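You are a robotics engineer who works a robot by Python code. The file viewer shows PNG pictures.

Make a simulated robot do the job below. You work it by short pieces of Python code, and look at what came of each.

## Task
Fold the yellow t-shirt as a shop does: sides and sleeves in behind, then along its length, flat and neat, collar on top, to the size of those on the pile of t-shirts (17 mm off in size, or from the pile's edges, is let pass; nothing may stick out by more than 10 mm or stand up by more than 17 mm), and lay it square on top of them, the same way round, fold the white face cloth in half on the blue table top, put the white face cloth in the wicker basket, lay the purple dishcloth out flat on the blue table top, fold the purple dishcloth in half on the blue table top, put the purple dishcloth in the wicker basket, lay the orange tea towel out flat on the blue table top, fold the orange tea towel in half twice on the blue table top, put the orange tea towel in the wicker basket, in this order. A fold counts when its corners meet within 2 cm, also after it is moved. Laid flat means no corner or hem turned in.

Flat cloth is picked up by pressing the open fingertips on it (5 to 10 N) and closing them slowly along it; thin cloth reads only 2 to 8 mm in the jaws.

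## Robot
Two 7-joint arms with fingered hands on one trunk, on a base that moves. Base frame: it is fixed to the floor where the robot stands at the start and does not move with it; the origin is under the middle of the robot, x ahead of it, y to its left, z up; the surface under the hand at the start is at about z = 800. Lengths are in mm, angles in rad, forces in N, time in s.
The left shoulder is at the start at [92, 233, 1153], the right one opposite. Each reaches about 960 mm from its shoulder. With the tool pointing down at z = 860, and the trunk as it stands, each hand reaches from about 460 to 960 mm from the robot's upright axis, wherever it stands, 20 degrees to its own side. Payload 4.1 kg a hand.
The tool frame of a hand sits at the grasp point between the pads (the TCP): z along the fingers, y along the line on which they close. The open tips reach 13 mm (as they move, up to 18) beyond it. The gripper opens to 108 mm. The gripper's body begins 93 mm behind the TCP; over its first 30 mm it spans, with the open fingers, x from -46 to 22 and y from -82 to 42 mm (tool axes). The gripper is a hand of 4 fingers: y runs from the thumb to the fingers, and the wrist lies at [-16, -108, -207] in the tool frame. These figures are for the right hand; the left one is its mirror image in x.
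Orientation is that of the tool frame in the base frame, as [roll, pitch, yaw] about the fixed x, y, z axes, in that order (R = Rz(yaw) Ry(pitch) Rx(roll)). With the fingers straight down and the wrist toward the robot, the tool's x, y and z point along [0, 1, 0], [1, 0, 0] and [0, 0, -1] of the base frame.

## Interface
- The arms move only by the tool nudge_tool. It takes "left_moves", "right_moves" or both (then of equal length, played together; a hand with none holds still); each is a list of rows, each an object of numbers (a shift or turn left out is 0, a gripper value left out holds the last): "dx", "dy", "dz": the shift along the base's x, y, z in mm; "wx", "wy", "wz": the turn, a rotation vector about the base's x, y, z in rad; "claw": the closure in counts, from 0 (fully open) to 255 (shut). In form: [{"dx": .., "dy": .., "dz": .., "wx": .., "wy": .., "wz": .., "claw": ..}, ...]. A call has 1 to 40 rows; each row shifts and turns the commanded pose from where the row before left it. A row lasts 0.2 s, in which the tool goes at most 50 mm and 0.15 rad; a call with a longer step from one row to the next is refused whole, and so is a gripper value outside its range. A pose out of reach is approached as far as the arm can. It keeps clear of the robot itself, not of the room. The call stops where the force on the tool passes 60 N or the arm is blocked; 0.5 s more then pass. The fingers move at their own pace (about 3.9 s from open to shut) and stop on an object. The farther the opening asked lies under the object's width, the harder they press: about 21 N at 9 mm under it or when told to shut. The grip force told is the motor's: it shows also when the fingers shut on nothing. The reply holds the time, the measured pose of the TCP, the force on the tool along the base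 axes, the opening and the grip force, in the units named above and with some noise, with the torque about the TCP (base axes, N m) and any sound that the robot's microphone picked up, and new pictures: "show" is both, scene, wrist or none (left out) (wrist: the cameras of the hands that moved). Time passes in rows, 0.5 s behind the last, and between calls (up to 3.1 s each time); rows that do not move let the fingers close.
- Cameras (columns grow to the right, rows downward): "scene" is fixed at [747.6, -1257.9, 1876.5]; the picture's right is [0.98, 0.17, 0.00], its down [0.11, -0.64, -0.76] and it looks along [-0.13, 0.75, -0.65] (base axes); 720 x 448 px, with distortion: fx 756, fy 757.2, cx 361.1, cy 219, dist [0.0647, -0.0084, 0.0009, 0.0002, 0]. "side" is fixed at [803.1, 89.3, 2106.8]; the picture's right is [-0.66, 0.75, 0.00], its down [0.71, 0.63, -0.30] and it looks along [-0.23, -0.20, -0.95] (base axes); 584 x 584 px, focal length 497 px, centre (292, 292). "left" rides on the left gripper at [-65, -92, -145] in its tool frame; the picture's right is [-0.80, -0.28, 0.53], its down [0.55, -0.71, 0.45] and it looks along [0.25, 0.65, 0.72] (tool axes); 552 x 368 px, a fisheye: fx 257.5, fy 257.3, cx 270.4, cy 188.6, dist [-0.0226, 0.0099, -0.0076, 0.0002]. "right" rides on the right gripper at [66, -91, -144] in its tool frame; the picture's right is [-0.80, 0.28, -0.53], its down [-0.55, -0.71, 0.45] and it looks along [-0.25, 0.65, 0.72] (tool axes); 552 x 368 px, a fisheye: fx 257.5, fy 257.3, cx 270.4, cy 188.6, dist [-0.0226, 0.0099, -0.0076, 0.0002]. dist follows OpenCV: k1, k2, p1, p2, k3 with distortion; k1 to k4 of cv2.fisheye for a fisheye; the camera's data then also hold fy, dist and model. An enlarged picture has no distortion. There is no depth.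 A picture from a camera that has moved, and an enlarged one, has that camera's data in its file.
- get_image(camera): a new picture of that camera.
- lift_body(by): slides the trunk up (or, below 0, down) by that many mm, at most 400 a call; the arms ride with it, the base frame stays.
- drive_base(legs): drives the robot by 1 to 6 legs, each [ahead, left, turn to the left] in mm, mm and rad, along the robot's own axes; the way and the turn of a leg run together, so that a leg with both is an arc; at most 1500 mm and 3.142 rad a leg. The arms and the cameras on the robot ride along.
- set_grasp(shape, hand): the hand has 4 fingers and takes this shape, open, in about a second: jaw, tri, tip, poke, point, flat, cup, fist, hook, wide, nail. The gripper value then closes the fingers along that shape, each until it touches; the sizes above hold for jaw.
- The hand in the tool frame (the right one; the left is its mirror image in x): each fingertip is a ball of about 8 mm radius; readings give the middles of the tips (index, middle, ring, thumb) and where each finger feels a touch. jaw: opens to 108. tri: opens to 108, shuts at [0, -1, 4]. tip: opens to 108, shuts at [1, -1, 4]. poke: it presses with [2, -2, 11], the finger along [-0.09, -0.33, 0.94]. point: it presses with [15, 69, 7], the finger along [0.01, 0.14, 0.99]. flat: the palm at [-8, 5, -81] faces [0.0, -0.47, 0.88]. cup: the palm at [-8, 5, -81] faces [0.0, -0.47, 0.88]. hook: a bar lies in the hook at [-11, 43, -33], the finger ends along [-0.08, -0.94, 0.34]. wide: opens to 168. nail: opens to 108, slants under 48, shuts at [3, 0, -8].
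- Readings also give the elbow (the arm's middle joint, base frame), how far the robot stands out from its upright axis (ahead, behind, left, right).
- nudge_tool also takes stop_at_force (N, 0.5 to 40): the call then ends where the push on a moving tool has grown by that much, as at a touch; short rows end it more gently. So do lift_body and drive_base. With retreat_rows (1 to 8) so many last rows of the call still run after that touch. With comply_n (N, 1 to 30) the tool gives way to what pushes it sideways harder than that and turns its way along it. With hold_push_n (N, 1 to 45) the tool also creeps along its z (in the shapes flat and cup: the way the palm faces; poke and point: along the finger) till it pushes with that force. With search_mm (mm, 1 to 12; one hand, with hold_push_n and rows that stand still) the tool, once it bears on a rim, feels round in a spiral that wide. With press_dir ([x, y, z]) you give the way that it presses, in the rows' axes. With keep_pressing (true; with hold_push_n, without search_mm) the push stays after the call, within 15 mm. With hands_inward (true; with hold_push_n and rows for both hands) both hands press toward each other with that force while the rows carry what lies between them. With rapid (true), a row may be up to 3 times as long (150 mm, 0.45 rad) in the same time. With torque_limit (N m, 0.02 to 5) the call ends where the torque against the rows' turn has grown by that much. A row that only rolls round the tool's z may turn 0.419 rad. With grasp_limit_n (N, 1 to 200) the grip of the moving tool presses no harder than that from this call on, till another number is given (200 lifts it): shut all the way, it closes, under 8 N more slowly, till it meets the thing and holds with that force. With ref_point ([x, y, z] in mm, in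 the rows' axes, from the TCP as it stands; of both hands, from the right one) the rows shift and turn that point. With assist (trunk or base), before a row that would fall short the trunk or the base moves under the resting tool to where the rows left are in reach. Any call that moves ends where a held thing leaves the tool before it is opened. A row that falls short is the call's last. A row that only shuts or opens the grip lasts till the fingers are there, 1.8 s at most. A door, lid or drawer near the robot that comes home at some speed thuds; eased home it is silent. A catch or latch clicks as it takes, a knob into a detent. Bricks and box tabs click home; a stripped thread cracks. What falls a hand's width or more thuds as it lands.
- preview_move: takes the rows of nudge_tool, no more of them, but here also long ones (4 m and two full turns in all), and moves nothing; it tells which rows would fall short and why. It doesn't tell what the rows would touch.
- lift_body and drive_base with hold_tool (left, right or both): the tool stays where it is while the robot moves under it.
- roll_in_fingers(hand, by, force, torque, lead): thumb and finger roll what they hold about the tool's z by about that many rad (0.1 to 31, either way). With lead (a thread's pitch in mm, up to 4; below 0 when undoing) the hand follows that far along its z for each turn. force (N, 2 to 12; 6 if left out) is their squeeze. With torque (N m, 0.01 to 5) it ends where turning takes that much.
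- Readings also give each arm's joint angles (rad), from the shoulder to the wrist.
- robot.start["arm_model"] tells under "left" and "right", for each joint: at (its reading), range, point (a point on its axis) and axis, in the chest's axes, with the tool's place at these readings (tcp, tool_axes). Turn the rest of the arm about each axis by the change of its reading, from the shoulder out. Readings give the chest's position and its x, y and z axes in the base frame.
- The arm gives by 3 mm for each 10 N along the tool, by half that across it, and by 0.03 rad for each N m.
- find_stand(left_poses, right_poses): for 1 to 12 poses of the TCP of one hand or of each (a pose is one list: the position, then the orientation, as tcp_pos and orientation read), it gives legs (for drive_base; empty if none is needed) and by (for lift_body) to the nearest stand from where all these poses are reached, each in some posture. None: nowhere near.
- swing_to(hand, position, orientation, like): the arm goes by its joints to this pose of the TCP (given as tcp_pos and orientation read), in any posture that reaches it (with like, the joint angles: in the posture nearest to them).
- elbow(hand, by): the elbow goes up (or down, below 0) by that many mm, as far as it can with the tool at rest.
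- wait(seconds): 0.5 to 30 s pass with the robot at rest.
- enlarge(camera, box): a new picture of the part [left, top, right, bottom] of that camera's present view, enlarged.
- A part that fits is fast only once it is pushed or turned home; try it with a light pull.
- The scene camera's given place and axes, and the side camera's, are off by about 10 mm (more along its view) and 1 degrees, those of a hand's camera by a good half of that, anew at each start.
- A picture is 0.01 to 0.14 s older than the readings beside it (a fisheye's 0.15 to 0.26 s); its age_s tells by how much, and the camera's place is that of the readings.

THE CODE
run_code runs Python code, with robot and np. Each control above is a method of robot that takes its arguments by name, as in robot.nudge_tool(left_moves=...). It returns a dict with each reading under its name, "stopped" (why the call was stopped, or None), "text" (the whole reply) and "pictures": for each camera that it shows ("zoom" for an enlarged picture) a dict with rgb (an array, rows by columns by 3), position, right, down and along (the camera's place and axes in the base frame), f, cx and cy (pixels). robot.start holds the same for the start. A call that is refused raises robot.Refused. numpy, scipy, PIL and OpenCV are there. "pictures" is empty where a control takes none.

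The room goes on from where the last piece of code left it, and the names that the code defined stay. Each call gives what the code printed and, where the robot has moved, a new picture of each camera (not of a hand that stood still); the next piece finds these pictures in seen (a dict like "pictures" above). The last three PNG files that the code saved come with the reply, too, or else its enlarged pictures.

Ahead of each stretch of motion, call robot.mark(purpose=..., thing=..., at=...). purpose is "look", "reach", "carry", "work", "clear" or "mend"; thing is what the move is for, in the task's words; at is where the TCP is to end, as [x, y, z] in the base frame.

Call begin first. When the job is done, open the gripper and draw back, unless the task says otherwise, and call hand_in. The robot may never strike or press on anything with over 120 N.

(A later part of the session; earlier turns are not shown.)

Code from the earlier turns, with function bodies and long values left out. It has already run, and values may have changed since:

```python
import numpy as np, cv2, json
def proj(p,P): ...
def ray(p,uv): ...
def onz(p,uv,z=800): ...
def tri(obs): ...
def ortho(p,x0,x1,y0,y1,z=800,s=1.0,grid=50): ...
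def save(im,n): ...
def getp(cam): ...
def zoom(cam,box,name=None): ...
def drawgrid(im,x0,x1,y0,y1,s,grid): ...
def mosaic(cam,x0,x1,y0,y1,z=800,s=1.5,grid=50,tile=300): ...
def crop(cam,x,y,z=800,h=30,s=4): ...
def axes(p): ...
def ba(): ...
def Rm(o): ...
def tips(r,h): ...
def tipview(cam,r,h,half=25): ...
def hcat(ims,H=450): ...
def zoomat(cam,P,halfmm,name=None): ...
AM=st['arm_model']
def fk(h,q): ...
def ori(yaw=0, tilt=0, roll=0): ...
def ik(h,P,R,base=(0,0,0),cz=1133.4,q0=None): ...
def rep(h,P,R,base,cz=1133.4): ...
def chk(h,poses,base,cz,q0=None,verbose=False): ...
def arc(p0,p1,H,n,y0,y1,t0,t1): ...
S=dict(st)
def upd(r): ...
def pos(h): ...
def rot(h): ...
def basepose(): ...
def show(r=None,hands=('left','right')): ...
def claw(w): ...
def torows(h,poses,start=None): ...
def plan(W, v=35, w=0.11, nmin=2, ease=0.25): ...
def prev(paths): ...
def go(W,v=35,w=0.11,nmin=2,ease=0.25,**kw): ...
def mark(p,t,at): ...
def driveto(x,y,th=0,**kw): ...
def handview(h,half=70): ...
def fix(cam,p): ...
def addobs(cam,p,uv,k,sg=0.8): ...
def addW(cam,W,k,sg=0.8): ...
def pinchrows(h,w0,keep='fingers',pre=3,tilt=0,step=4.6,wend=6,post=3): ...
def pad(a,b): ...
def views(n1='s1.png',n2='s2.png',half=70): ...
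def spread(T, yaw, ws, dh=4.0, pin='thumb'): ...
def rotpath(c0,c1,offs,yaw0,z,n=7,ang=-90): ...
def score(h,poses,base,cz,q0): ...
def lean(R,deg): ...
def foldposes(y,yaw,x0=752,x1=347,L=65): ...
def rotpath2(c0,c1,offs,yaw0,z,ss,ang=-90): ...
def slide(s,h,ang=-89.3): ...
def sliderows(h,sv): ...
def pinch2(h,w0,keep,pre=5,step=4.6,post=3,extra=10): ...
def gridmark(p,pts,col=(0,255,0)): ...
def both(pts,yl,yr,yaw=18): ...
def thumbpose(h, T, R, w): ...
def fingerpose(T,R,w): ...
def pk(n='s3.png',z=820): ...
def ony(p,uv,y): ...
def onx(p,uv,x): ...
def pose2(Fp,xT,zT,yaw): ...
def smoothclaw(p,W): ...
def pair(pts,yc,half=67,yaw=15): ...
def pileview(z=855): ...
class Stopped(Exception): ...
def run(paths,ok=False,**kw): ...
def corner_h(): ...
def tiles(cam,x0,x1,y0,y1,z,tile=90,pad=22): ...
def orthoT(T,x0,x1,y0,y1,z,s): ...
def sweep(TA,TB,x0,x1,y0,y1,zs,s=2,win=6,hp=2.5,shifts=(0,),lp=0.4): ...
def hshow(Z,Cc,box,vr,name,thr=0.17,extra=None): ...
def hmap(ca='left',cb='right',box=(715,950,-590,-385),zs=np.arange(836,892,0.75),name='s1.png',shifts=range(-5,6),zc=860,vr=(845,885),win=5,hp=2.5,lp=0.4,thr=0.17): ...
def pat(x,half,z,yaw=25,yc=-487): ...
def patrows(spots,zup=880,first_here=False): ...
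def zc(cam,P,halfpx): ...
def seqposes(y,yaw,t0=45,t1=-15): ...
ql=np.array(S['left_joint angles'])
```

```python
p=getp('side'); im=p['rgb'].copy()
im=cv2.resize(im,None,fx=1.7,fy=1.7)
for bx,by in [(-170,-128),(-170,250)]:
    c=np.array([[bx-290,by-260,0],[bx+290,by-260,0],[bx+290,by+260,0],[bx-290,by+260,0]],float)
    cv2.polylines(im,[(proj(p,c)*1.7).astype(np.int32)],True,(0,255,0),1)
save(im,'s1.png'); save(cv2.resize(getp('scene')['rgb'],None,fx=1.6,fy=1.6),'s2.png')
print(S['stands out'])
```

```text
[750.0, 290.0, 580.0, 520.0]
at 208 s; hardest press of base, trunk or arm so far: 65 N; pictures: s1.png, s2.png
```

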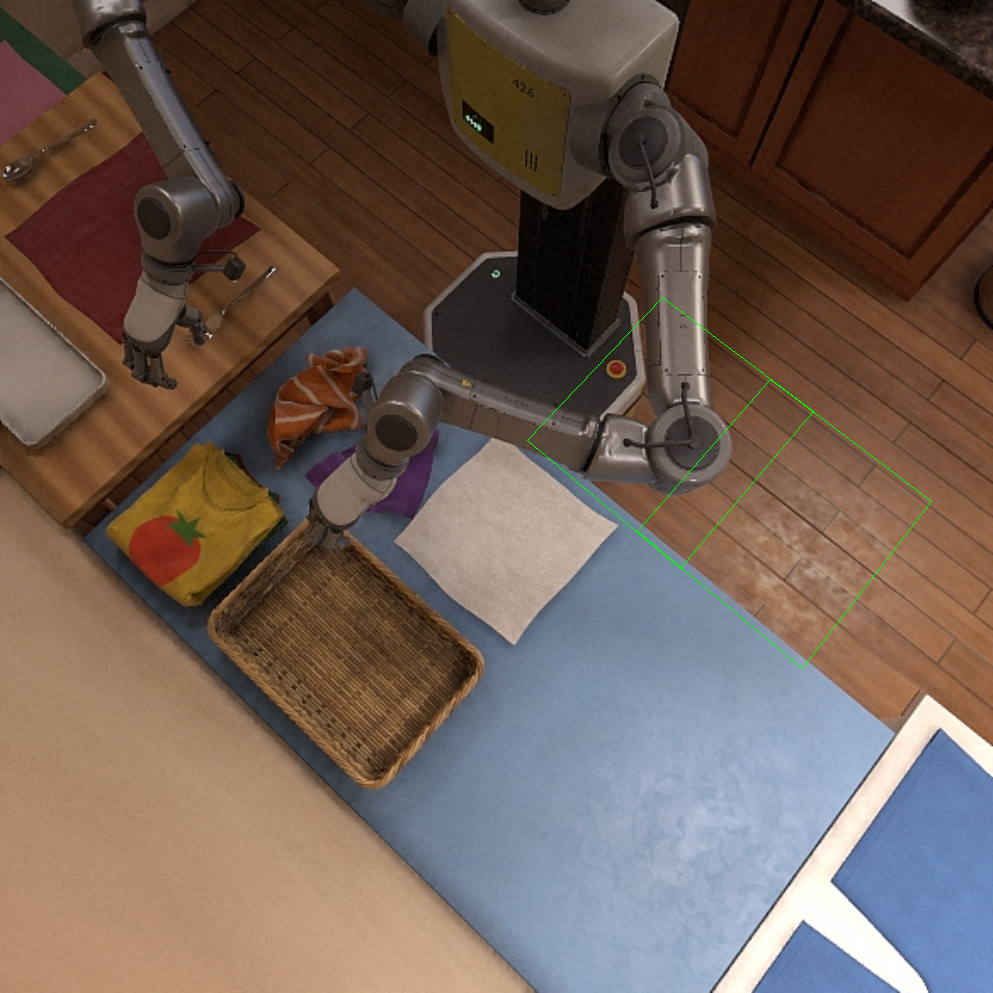

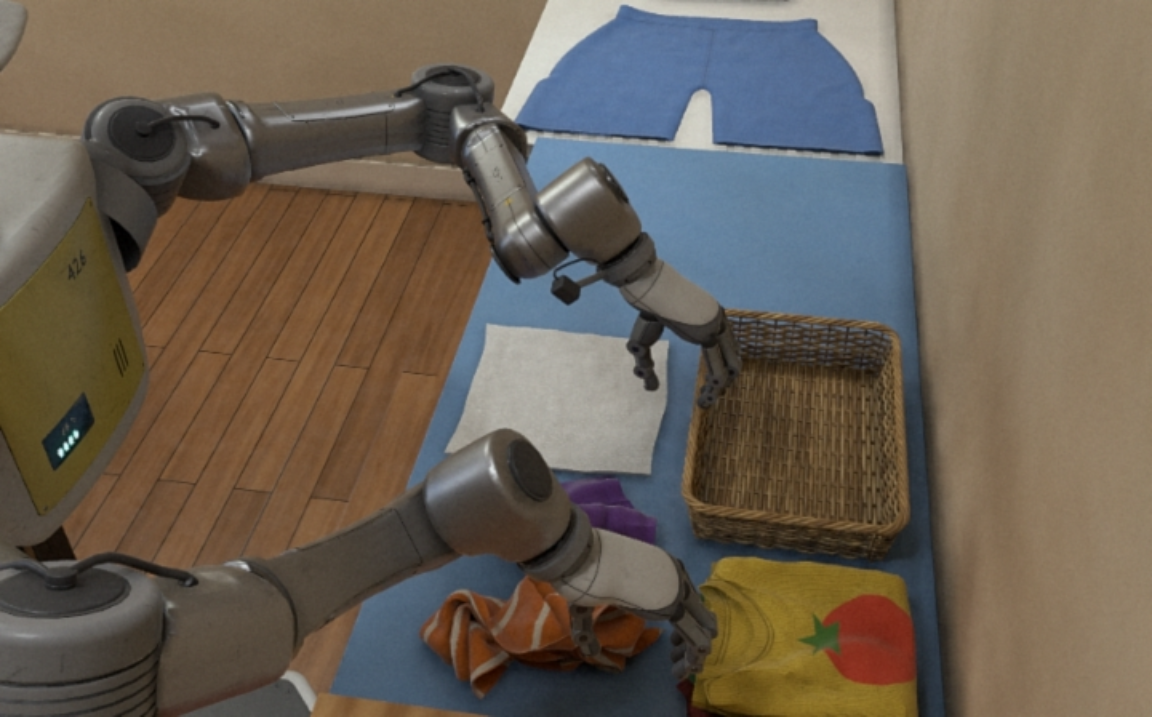

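```python
p=getp('side'); print('cabinet',onz(p,np.array([908,298])/1.7,0),onz(p,np.array([750,165])/1.7,0))
YL,YR=-26,-231
R45=ori(0,45)
PL=fingerpose([421,YL,826],R45,70); PR=fingerpose([425,YR,826],R45,70)
mark('reach','white face cloth',PL[0])
driveto(-170,-128,0); show()
W={'left':[(PL[0]+[25,8,70],ori(0,30),claw(70)),PL],'right':[(PR[0]+[25,-8,70],ori(0,30),claw(70)),PR]}
p=plan(W,v=40,w=0.12); prev(p)
```

```text
cabinet [-926.0860604   128.68917092    0.        ] [-987.93751465 -473.46089677    0.        ]
t 211.3 stopped None base [-171.4, -127.8, 0.007] cz 1179.2
  left [504.8, 85.3, 974.5] yaw/tilt/roll [-7.5 -0.1 -0. ] F [-0.3, 0.7, 1.4] w 45.2 gf 0.0 q [ 1.02  1.02 -0.95  2.03  0.86 -1.34  1.06]
     tips [[-8.9, 29.8, 3.9], [10.1, 30.3, 3.8], [27.4, 29.8, -0.4], [2.2, -29.4, 3.7]] {}
  right [504.5, -255.3, 985.7] yaw/tilt/roll [ 8.   0.5 -0.2] F [0.5, -1.0, -0.7] w 59.8 gf 0.1 q [ 1.75  1.02 -1.88  2.04  0.91 -0.91  1.59]
     tips [[7.8, 37.9, 3.8], [-9.7, 36.7, 4.1], [-27.0, 37.5, -0.1], [-4.1, -38.3, 3.5]] {}
rows 9 every row is in reach
left fingertips at the last pose, as now bent (base frame): [[412.0, -36.0, 817.0], [412.0, -17.0, 817.0], [409.0, 0.0, 819.0], [369.0, -24.0, 775.0]]
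right fingertips at the last pose, as now bent (base frame): [[421.0, -223.0, 822.0], [421.0, -241.0, 821.0], [419.0, -258.0, 825.0], [367.0, -235.0, 769.0]]
at 211 s; hardest press of base, trunk or arm so far: 65 N; pictures: scene, right, left, side
```

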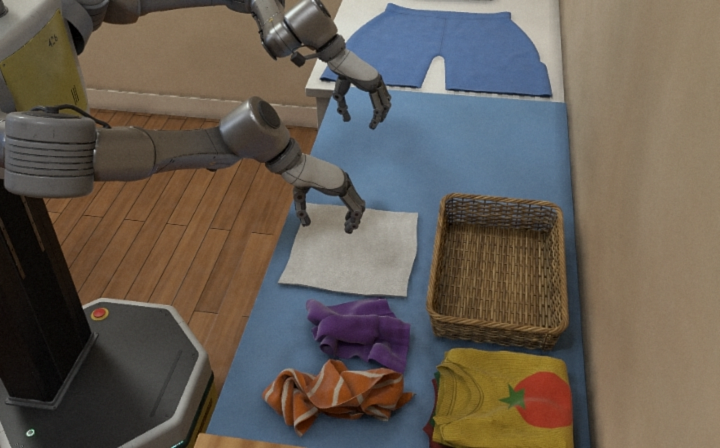

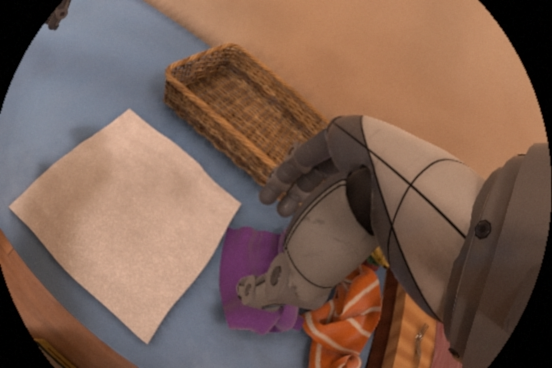

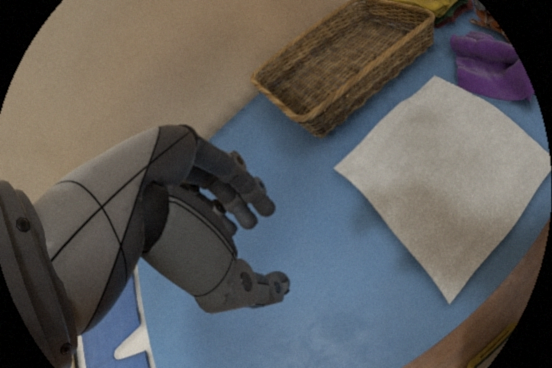

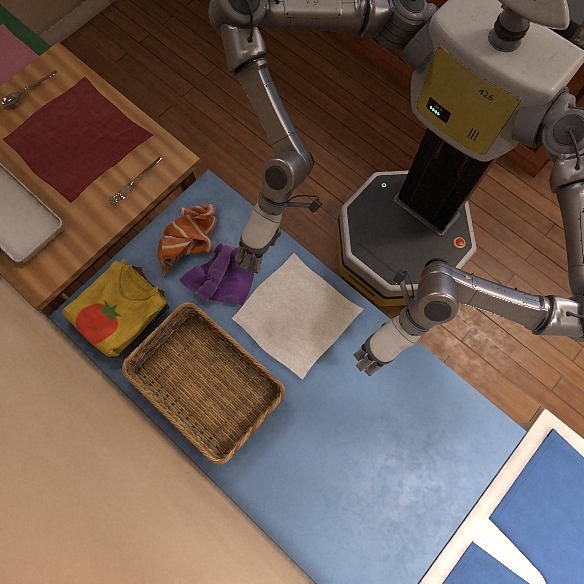

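```python
def tippath(p,h,wid):
    out=[]
    for (P,R,c) in p[h]:
        w=wid if c is None else 108*(1-c/255)
        out.append(np.r_[(P+R@[0,w/2+8,4])[[0,2]],(P+R@[0,-w/2-8,2])[[0,2]]])
    return np.round(np.array(out))
RT=ori(0,38)
PL=fingerpose([421,YL,817],RT,95); PR=fingerpose([424,YR,817],RT,95)
W={'left':[(PL[0]+[8,6,85],ori(0,28),claw(95)),(PL[0]+[0,0,25],RT),PL],'right':[(PR[0]+[8,-3,85],ori(0,28),claw(95)),(PR[0]+[0,0,25],RT),PR]}
p=plan(W,v=30,w=0.10); print(tippath(p,'right',95)); prev(p)
mark('reach','white face cloth',PL[0])
run(p); show()
print(np.round(tips(S,'left')),np.round(tips(S,'right')))
views()
```

```text
[[553. 981. 443. 980.]
 [540. 978. 430. 973.]
 [520. 971. 410. 960.]
 [498. 960. 389. 943.]
 [479. 948. 371. 923.]
 [463. 933. 357. 901.]
 [450. 918. 347. 878.]
 [440. 901. 340. 854.]
 [433. 883. 336. 828.]
 [426. 860. 335. 796.]
 [424. 838. 335. 771.]
 [424. 823. 335. 757.]
 [424. 817. 335. 750.]]
rows 13 every row is in reach
left fingertips at the last pose, as now bent (base frame): [[401.0, -36.0, 801.0], [401.0, -17.0, 801.0], [398.0, 0.0, 804.0], [353.0, -25.0, 765.0]]
right fingertips at the last pose, as now bent (base frame): [[410.0, -223.0, 806.0], [409.0, -241.0, 805.0], [407.0, -258.0, 809.0], [349.0, -235.0, 760.0]]
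t 214.3 stopped None base [-171.4, -127.7, 0.007] cz 1178.4
  left [374.8, -27.3, 786.0] yaw/tilt/roll [-0.  38.  -0.1] F [0.5, 1.1, 1.9] w 95.5 gf 0.1 q [ 0.56  0.7  -1.48  1.99 -0.72 -1.46  1.78]
     tips [[-9.1, 54.7, 3.7], [10.5, 54.6, 3.2], [27.8, 56.4, 1.0], [6.2, -54.7, 3.0]] {}
  right [377.1, -232.1, 785.4] yaw/tilt/roll [-0.1 37.7 -0. ] F [0.5, 0.8, 0.4] w 94.9 gf 0.1 q [ 1.05  0.7  -2.06  2.04 -0.46 -1.72  2.25]
     tips [[7.7, 54.0, 4.3], [-9.8, 55.0, 4.2], [-28.0, 55.0, 0.6], [-6.8, -55.2, 2.9]] {}
[[420. -36. 817.]
 [420. -17. 817.]
 [420.   0. 820.]
 [334. -21. 750.]] [[ 422. -224.  815.]
 [ 423. -242.  816.]
 [ 421. -260.  819.]
 [ 335. -239.  749.]]
at 214 s; hardest press of base, trunk or arm so far: 65 N; pictures: scene, right, left, side, s1.png, s2.png
```

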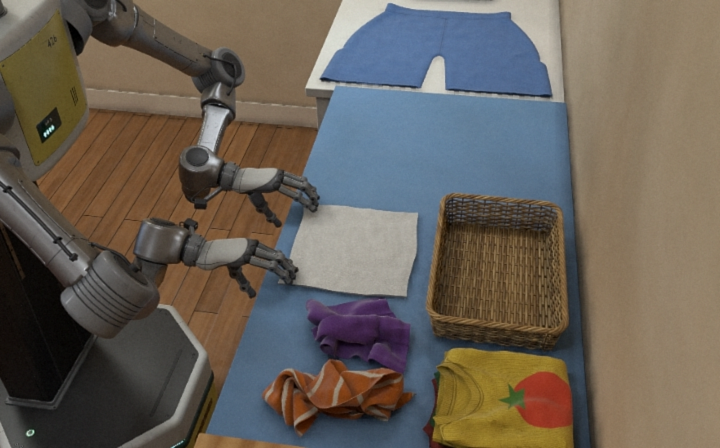

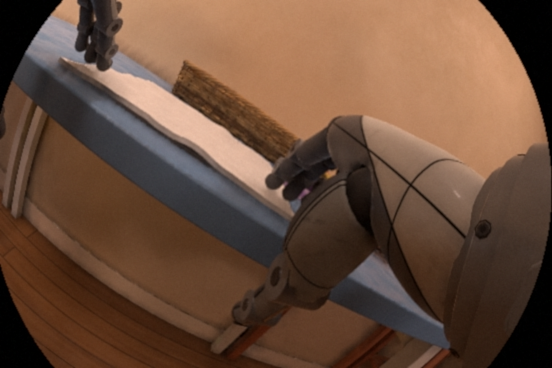

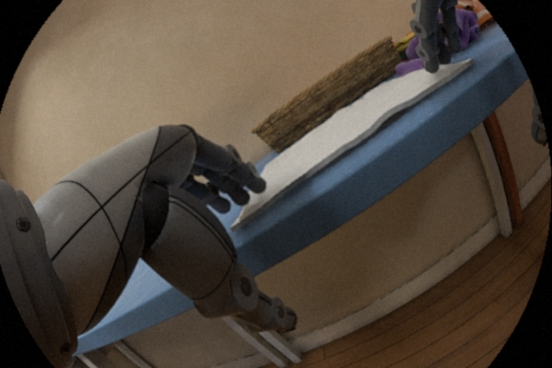

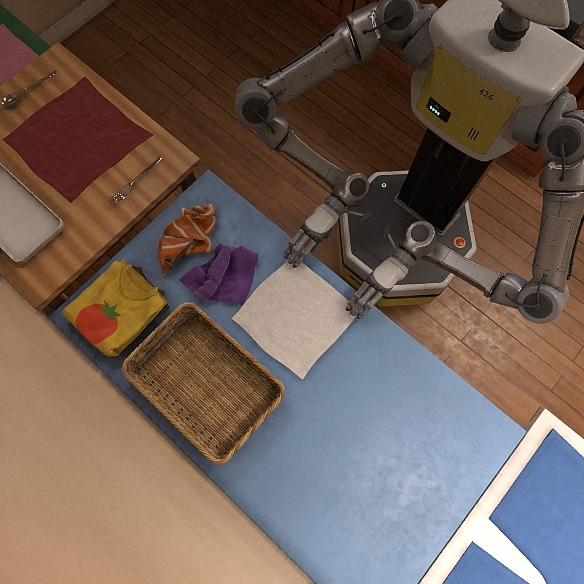

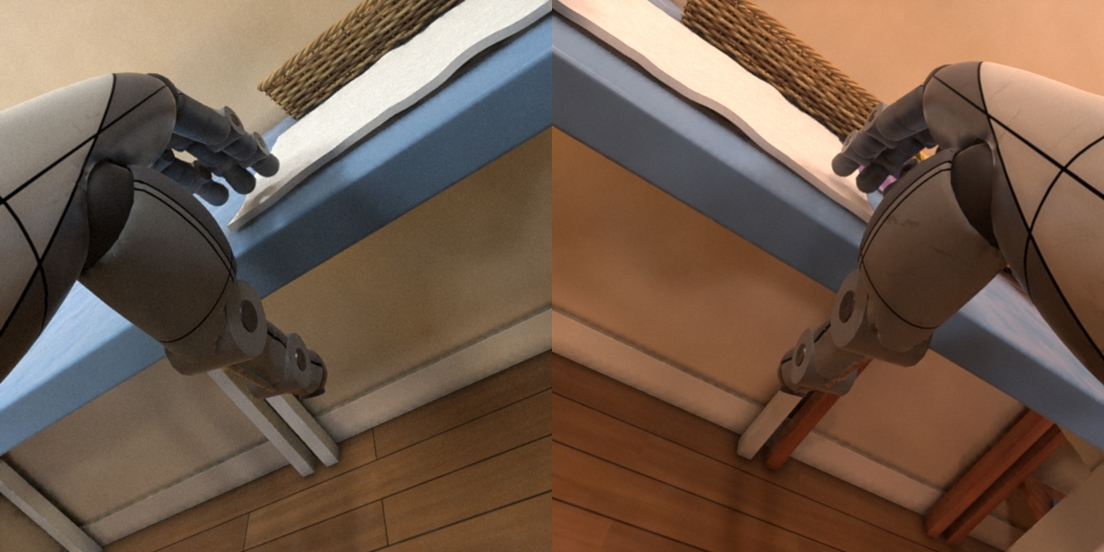

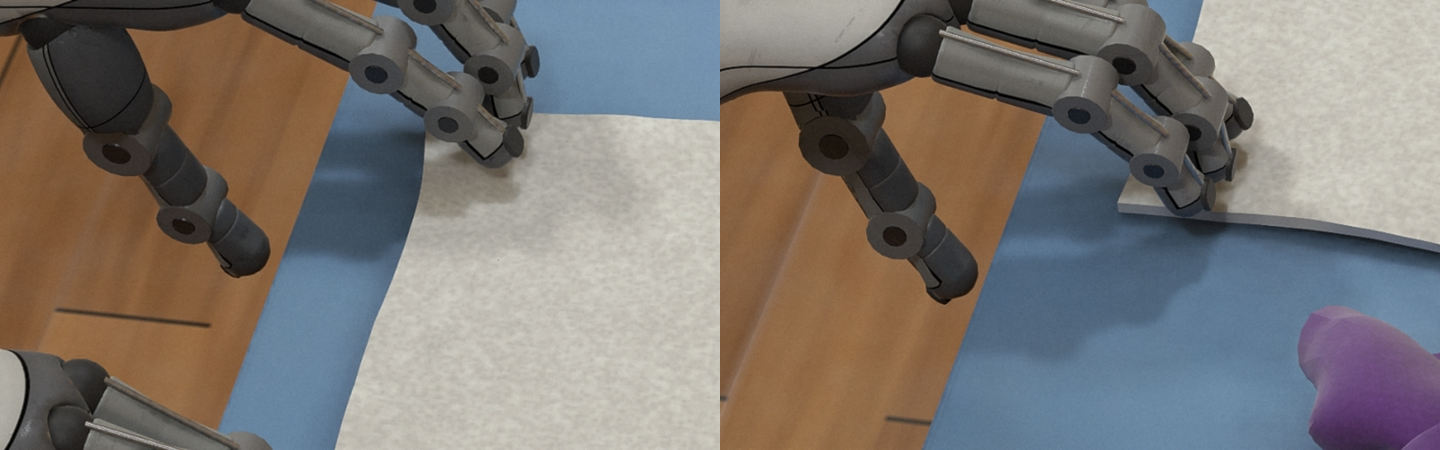

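```python
def easerows(d,n,pre=4):
    u=np.linspace(0,1,n+1); s=u*u*(3-2*u); d=np.array(d,float)
    return [dict(dx=0.) for _ in range(pre)]+[dict(dx=float(d[0]*a),dy=float(d[1]*a),dz=float(d[2]*a)) for a in np.diff(s)]
mark('work','white face cloth',pos('left')+[-54,0,-5])
rows=[dict(dz=-2.),dict(dz=-1.5)]+easerows([-54,0,0],8,3)
r=upd(robot.nudge_tool(left_moves=rows,right_moves=rows,hold_push_n=4,press_dir=[0,0,-1])); show()
print(np.round(tips(S,'left')),np.round(tips(S,'right')))
views()
save(mosaic('side',300,680,-330,60,z=803,s=2,grid=20),'s3.png')
```

```text
t 217.3 stopped None base [-171.4, -127.8, 0.007] cz 1178.5
  left [320.6, -27.3, 779.3] yaw/tilt/roll [-0.  38.1 -0.1] F [0.6, 1.6, 3.8] w 96.6 gf 0.0 q [ 0.47  0.69 -1.52  2.06 -0.83 -1.52  1.76]
     tips [[-8.9, 55.8, 4.1], [10.3, 56.1, 3.7], [27.8, 56.4, 1.0], [6.2, -54.7, 3.0]] {}
  right [324.1, -231.4, 779.4] yaw/tilt/roll [-0.2 38.5  0.3] F [2.9, -0.3, 3.4] w 93.5 gf 0.1 q [ 0.96  0.68 -2.08  2.1  -0.57 -1.84  2.21]
     tips [[9.3, 53.9, 3.9], [-9.8, 55.0, 4.2], [-28.0, 55.0, 0.6], [-6.8, -55.2, 2.9]] {}
[[367. -36. 810.]
 [367. -17. 811.]
 [366.   0. 813.]
 [279. -21. 743.]] [[ 369. -222.  810.]
 [ 370. -241.  810.]
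 [ 368. -260.  813.]
 [ 283. -238.  743.]]
at 217 s; hardest press of base, trunk or arm so far: 65 N; pictures: scene, right, left, side, s1.png, s2.png, s3.png
```

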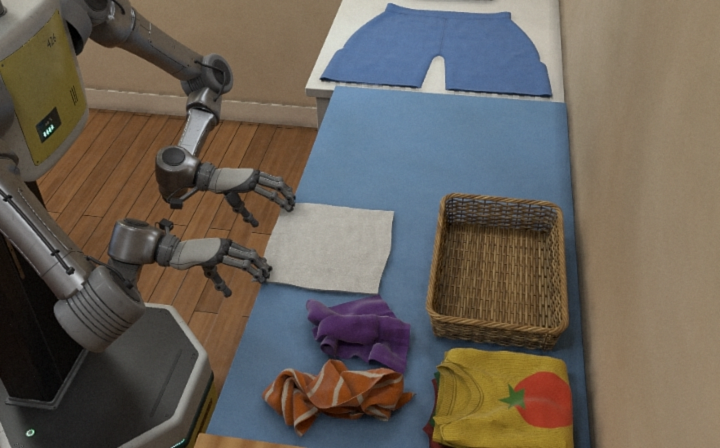

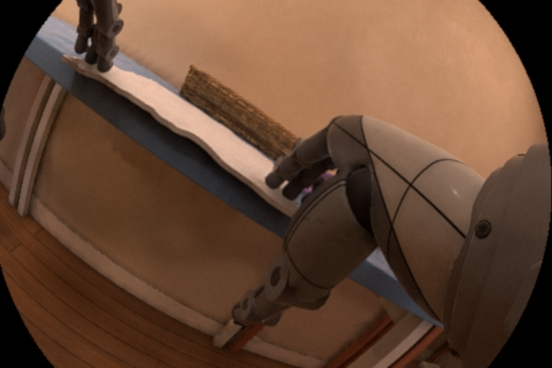

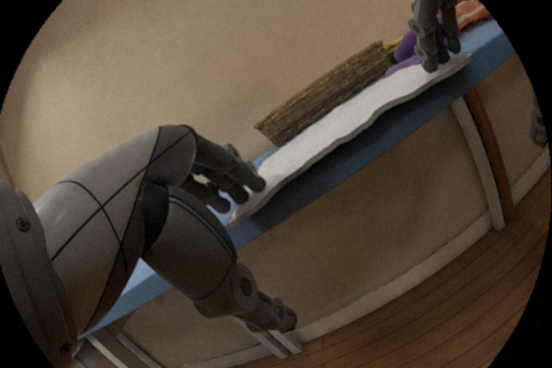

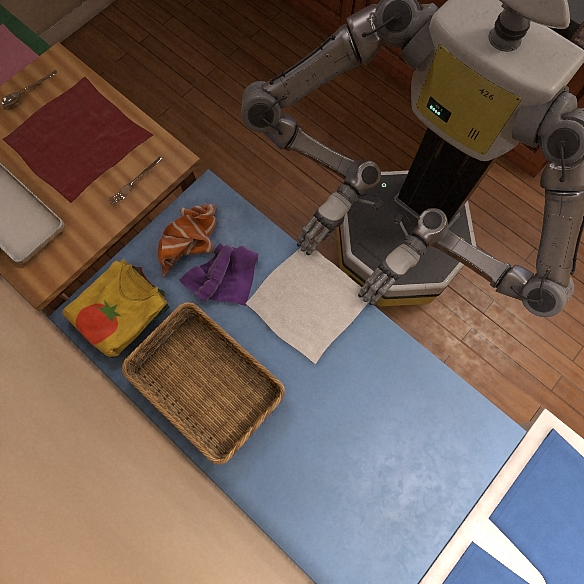

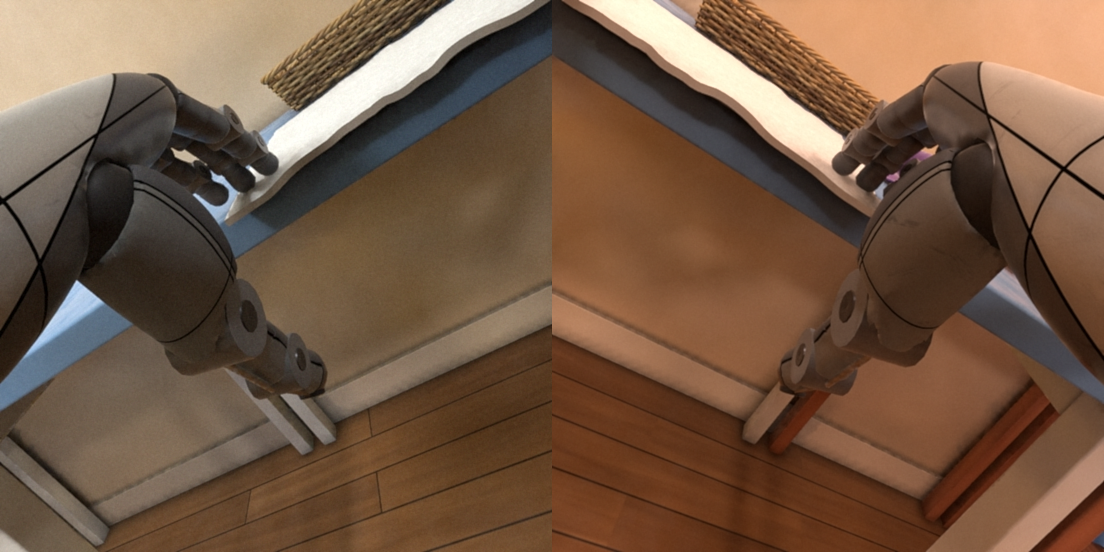

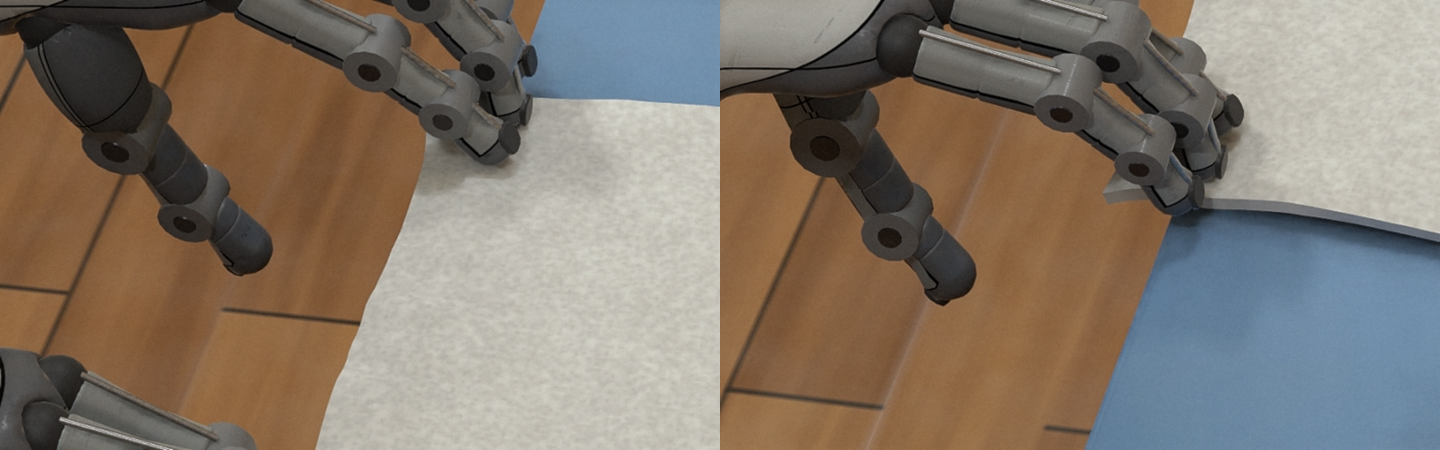

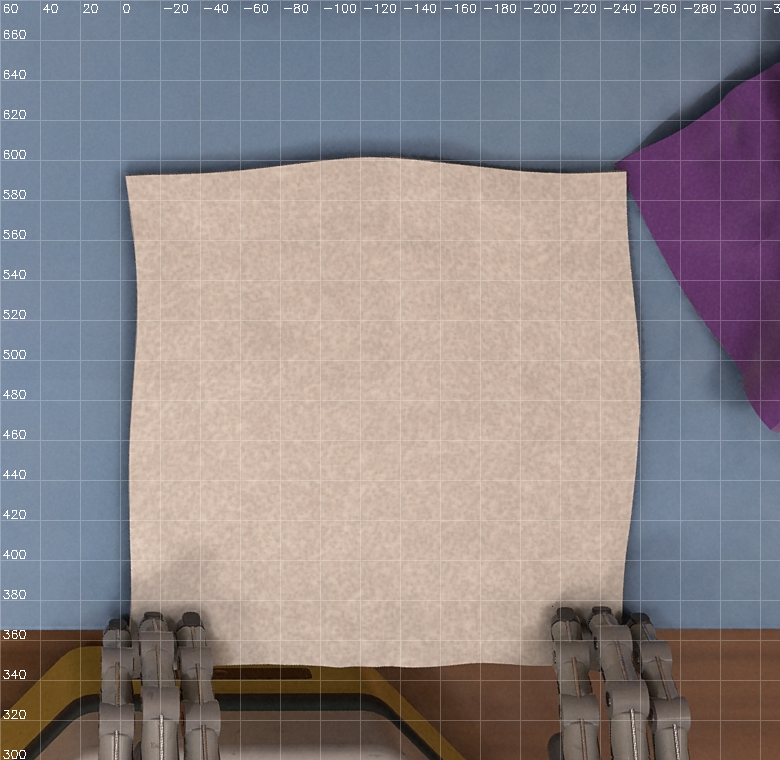

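```python
def closeposes(h,w0,dF,step=5.0,post=3,last=5):
    R=rot(h); F0=pos(h)+R@[0,w0/2+8,4]; ws=list(np.arange(w0-step,3,-step))+[0]; out=[]
    for i,w in enumerate(ws):
        f=np.clip((i-(len(ws)-1-last))/last,0,1)
        P,_,c=fingerpose(F0+np.array(dF,float)*f+[0,0,0.8],R,max(w,2)); out.append((P,R,claw(w)))
    return out+[out[-1]]*post
p={'left':closeposes('left',95,[-5,0,1]),'right':closeposes('right',95,[-6,0,1])}
mark('reach','white face cloth',p['left'][-1][0])
run(p); show()
print(np.round(tips(S,'left')),np.round(tips(S,'right')))
views(half=50)
```

```text
t 222.1 stopped None base [-171.4, -127.7, 0.007] cz 1179.0
  left [352.6, -27.2, 808.6] yaw/tilt/roll [ 0.1 38.  -0.1] F [1.2, 2.1, 2.0] w 10.2 gf 10.7 q [ 0.54  0.7  -1.47  2.09 -0.73 -1.52  1.72]
     tips [[-9.6, 10.2, 3.6], [10.5, 11.5, 4.4], [26.6, 6.9, -0.9], [-1.4, -7.5, 0.0]] {}
  right [355.0, -231.6, 811.4] yaw/tilt/roll [-0.2 38.4  0.2] F [-0.3, -1.4, 5.4] w 0.0 gf 11.0 q [ 0.96  0.74 -1.95  2.13 -0.54 -1.76  2.11]
     tips [[9.6, 2.4, 5.3], [-10.4, 8.0, 7.3], [-27.2, 0.1, -0.3], [0.3, -11.4, 4.3]] {}
[[363. -37. 812.]
 [364. -17. 812.]
 [357.  -1. 814.]
 [347. -29. 804.]] [[ 360. -222.  809.]
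 [ 366. -242.  811.]
 [ 355. -259.  812.]
 [ 349. -231.  801.]]
at 222 s; hardest press of base, trunk or arm so far: 65 N; pictures: scene, right, left, side, s1.png, s2.png
```

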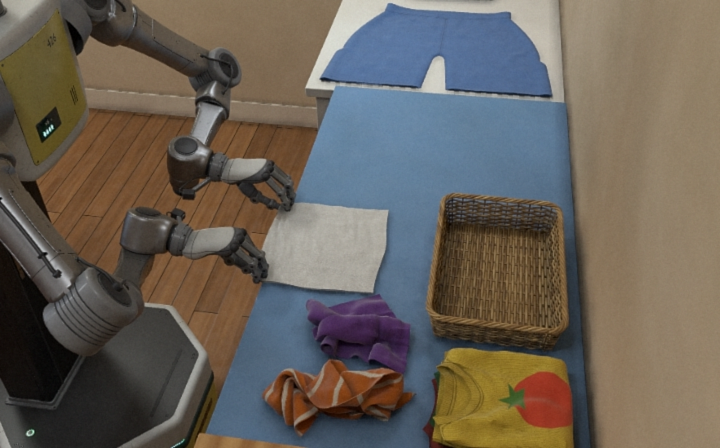

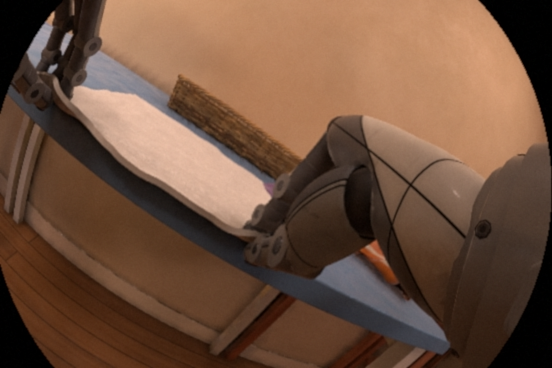

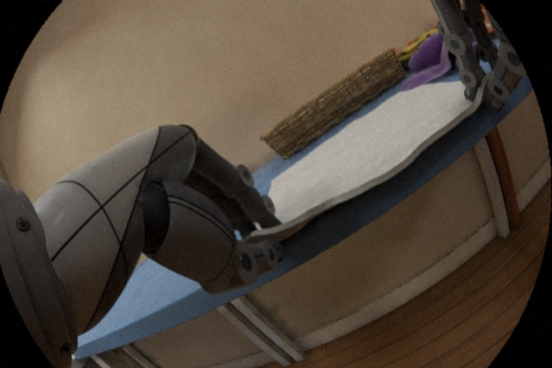

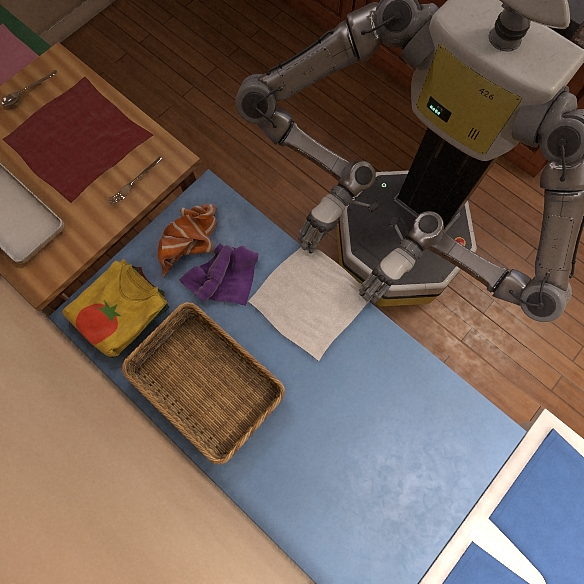

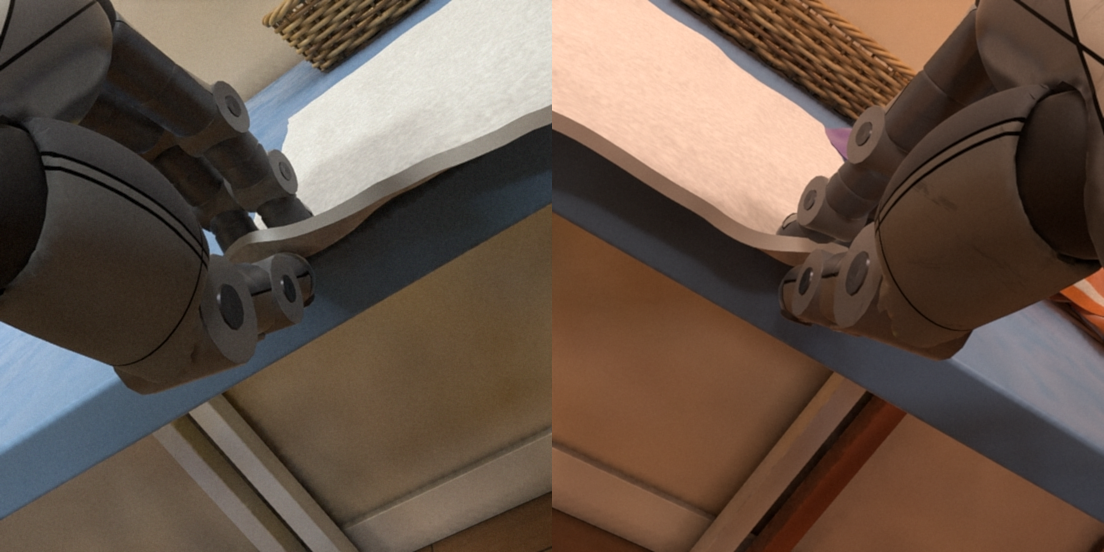

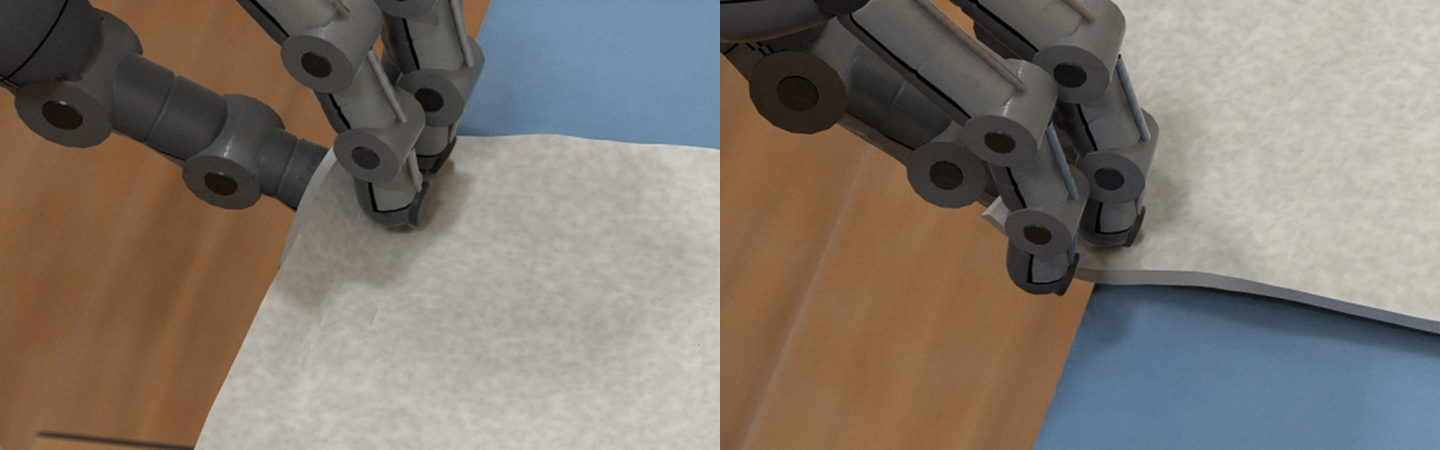

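```python
m=mosaic('side',300,680,-330,60,z=803,s=2,grid=20); save(m,'s3.png')
yl,yr=-27,-231
pts=[(372,838,33),(405,872,22),(455,892,5),(503,868,-10),(530,840,-18)]
W={'left':[([x,yl,z],ori(0,t)) for x,z,t in pts],'right':[([x+1,yr,z],ori(0,t)) for x,z,t in pts]}
p=plan(W,v=20,w=0.08); prev(p)
mark('work','white face cloth',[548,yl,822])
run(p); show()
views(half=70)
save(np.hstack([m,mosaic('side',300,680,-330,60,z=803,s=2,grid=20)]),'s3.png')
```

```text
rows 18 every row is in reach
left fingertips at the last pose, as now bent (base frame): [[539.0, -35.0, 832.0], [541.0, -16.0, 831.0], [537.0, 1.0, 837.0], [523.0, -27.0, 840.0]]
right fingertips at the last pose, as now bent (base frame): [[532.0, -221.0, 832.0], [536.0, -241.0, 828.0], [532.0, -258.0, 837.0], [518.0, -231.0, 838.0]]
t 226.2 stopped None base [-171.4, -127.7, 0.007] cz 1177.8
  left [530.1, -26.9, 839.4] yaw/tilt/roll [ -0.2 -17.9   0.2] F [-1.2, 0.6, 0.8] w 0.0 gf 10.8 q [ 1.04  0.57 -1.02  1.56  0.87 -1.48  1.08]
     tips [[-7.9, 6.8, 4.8], [9.8, 7.7, 4.6], [26.8, 1.7, 0.3], [-0.9, -8.5, 2.9]] {}
  right [531.0, -231.4, 837.7] yaw/tilt/roll [  0.1 -18.6  -0.1] F [-0.9, -2.0, 1.0] w 0.0 gf 10.9 q [ 1.4   0.72 -1.6   1.6   1.19 -1.09  1.3 ]
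     tips [[8.9, 1.0, 3.9], [-9.7, 5.8, 5.9], [-27.2, 0.1, -0.3], [-0.3, -10.8, 4.9]] {}
at 226 s; hardest press of base, trunk or arm so far: 65 N; pictures: scene, right, left, side, s1.png, s2.png, s3.png
```

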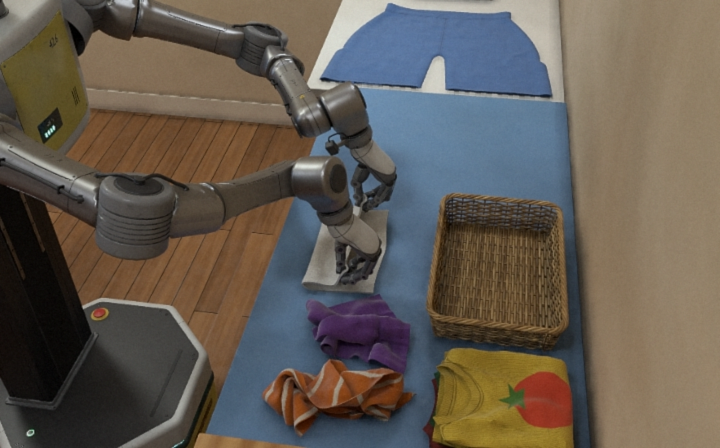

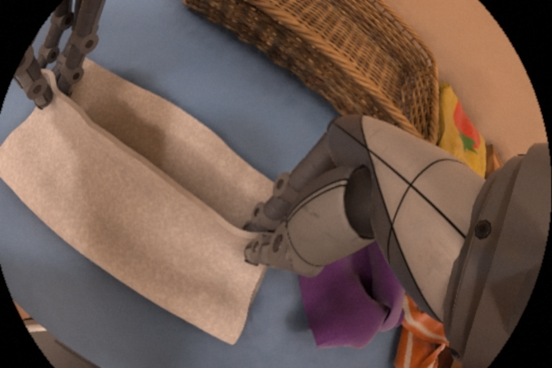

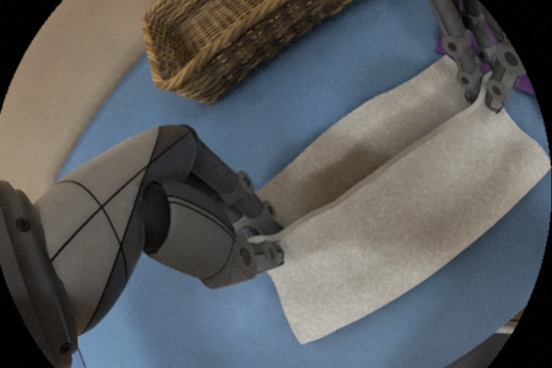

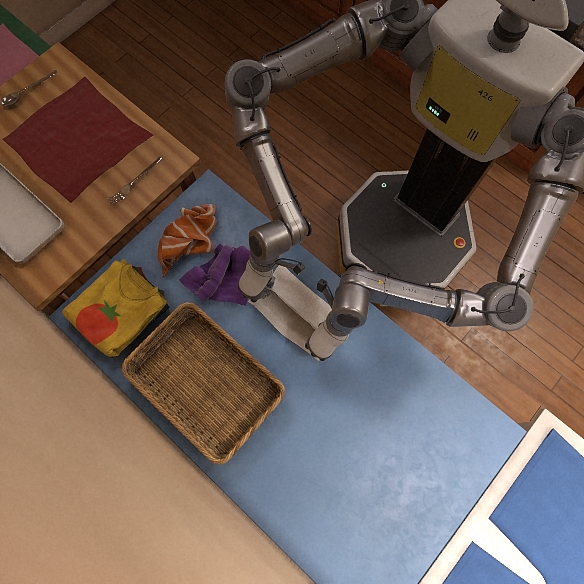

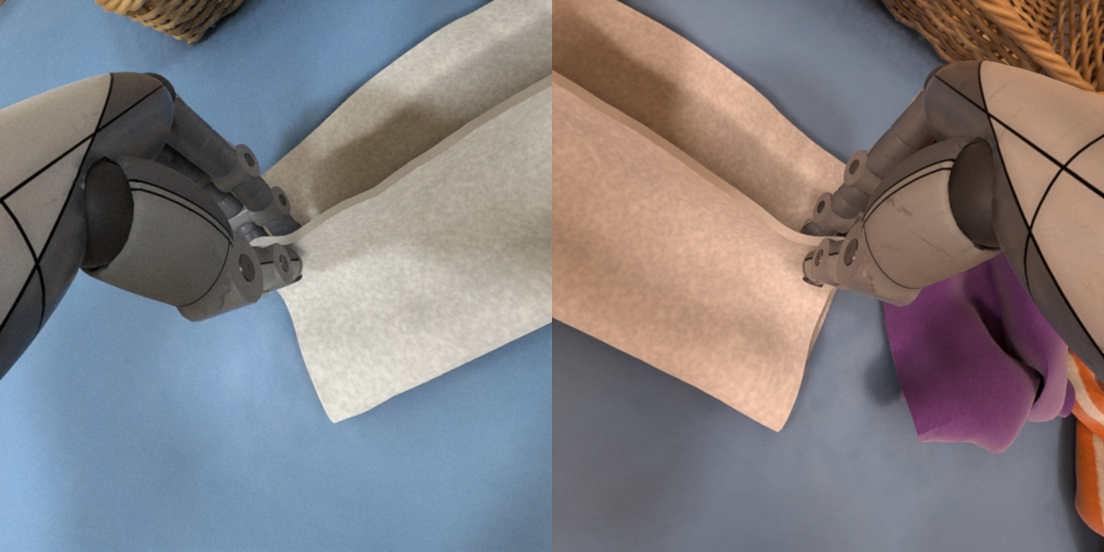

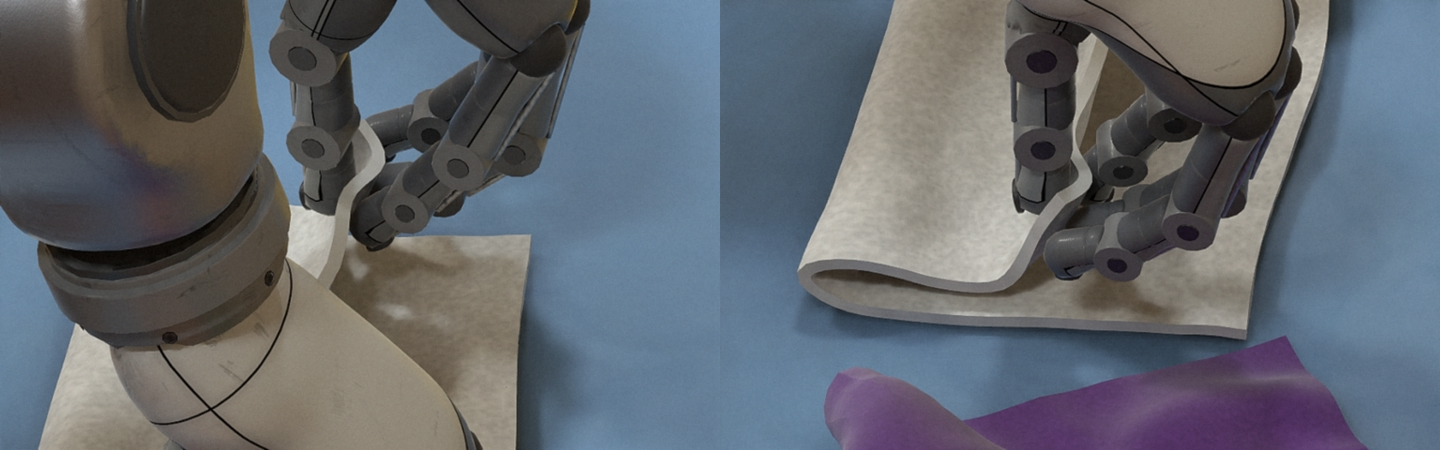

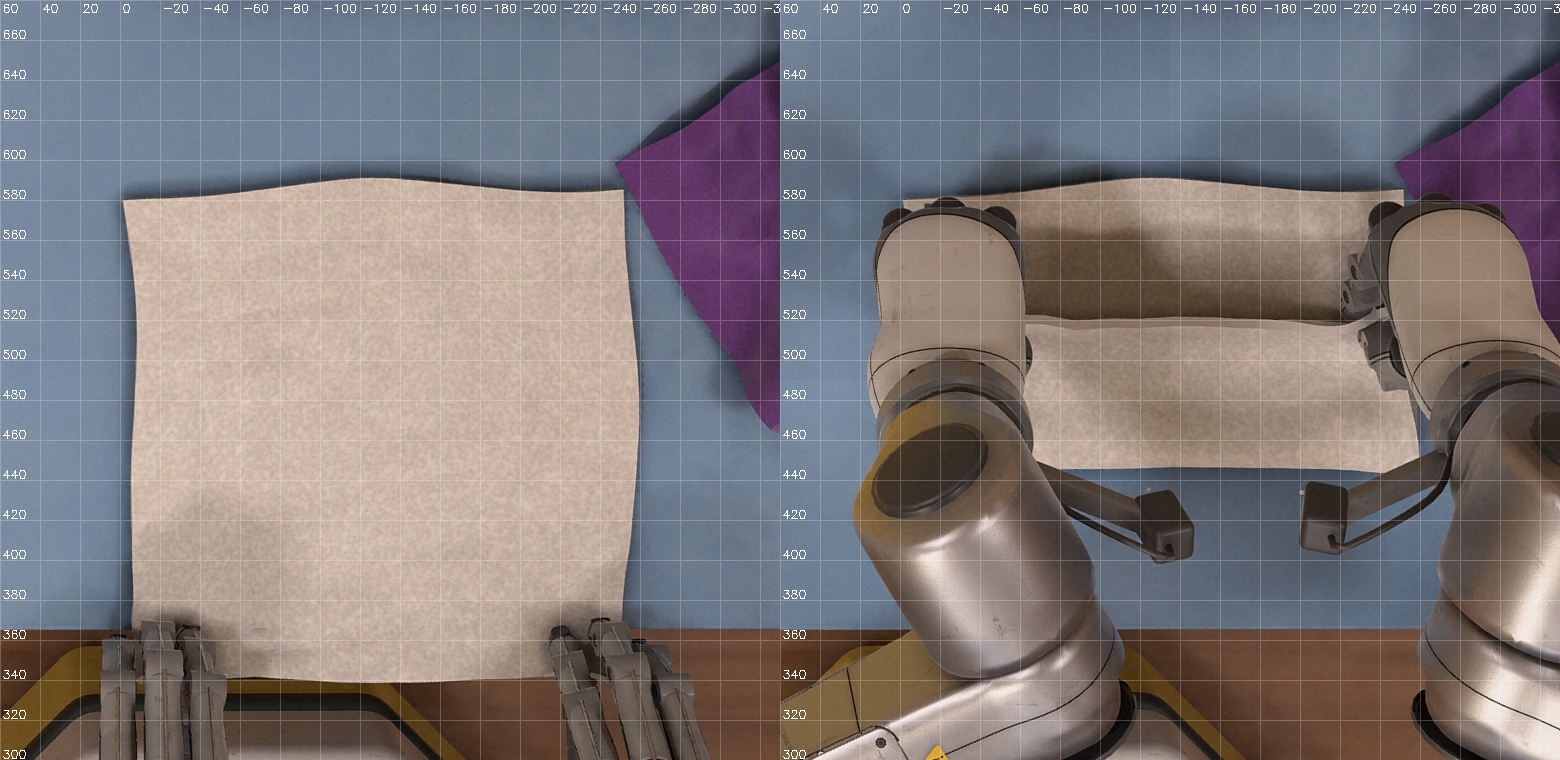

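```python
W={'left':[([544,-26,830],ori(0,-20)),([554,-25,822],ori(0,-20))],'right':[([547,-230,830],ori(0,-20)),([558,-229.5,822],ori(0,-20))]}
mark('work','white face cloth',[554,-25,822])
go(W,v=10,w=0.06); show()
views(half=70)
save(np.hstack([mosaic('side',400,640,-290,30,z=806,s=2.2,grid=20),mosaic('scene',400,640,-290,30,z=806,s=2.2,grid=20)]),'s3.png')
```

```text
t 227.7 stopped None base [-171.4, -127.7, 0.007] cz 1179.8
  left [554.7, -25.3, 821.8] yaw/tilt/roll [ -0.  -20.1  -0.1] F [-1.8, -0.3, 0.3] w 0.0 gf 11.2 q [ 1.08  0.52 -1.04  1.39  0.92 -1.42  1.  ]
     tips [[-8.5, 6.8, 3.7], [9.8, 7.7, 4.6], [27.1, 0.2, 0.3], [-0.9, -8.5, 2.9]] {}
  right [557.9, -229.3, 821.8] yaw/tilt/roll [  0.2 -19.8   0.2] F [-0.6, -0.4, 0.6] w 0.0 gf 10.6 q [ 1.38  0.65 -1.58  1.43  1.25 -1.07  1.19]
     tips [[8.9, 1.0, 3.9], [-9.7, 5.8, 5.9], [-27.2, 0.1, -0.3], [0.0, -12.2, 5.2]] {}
at 228 s; hardest press of base, trunk or arm so far: 65 N; pictures: scene, right, left, side, s1.png, s2.png, s3.png
```

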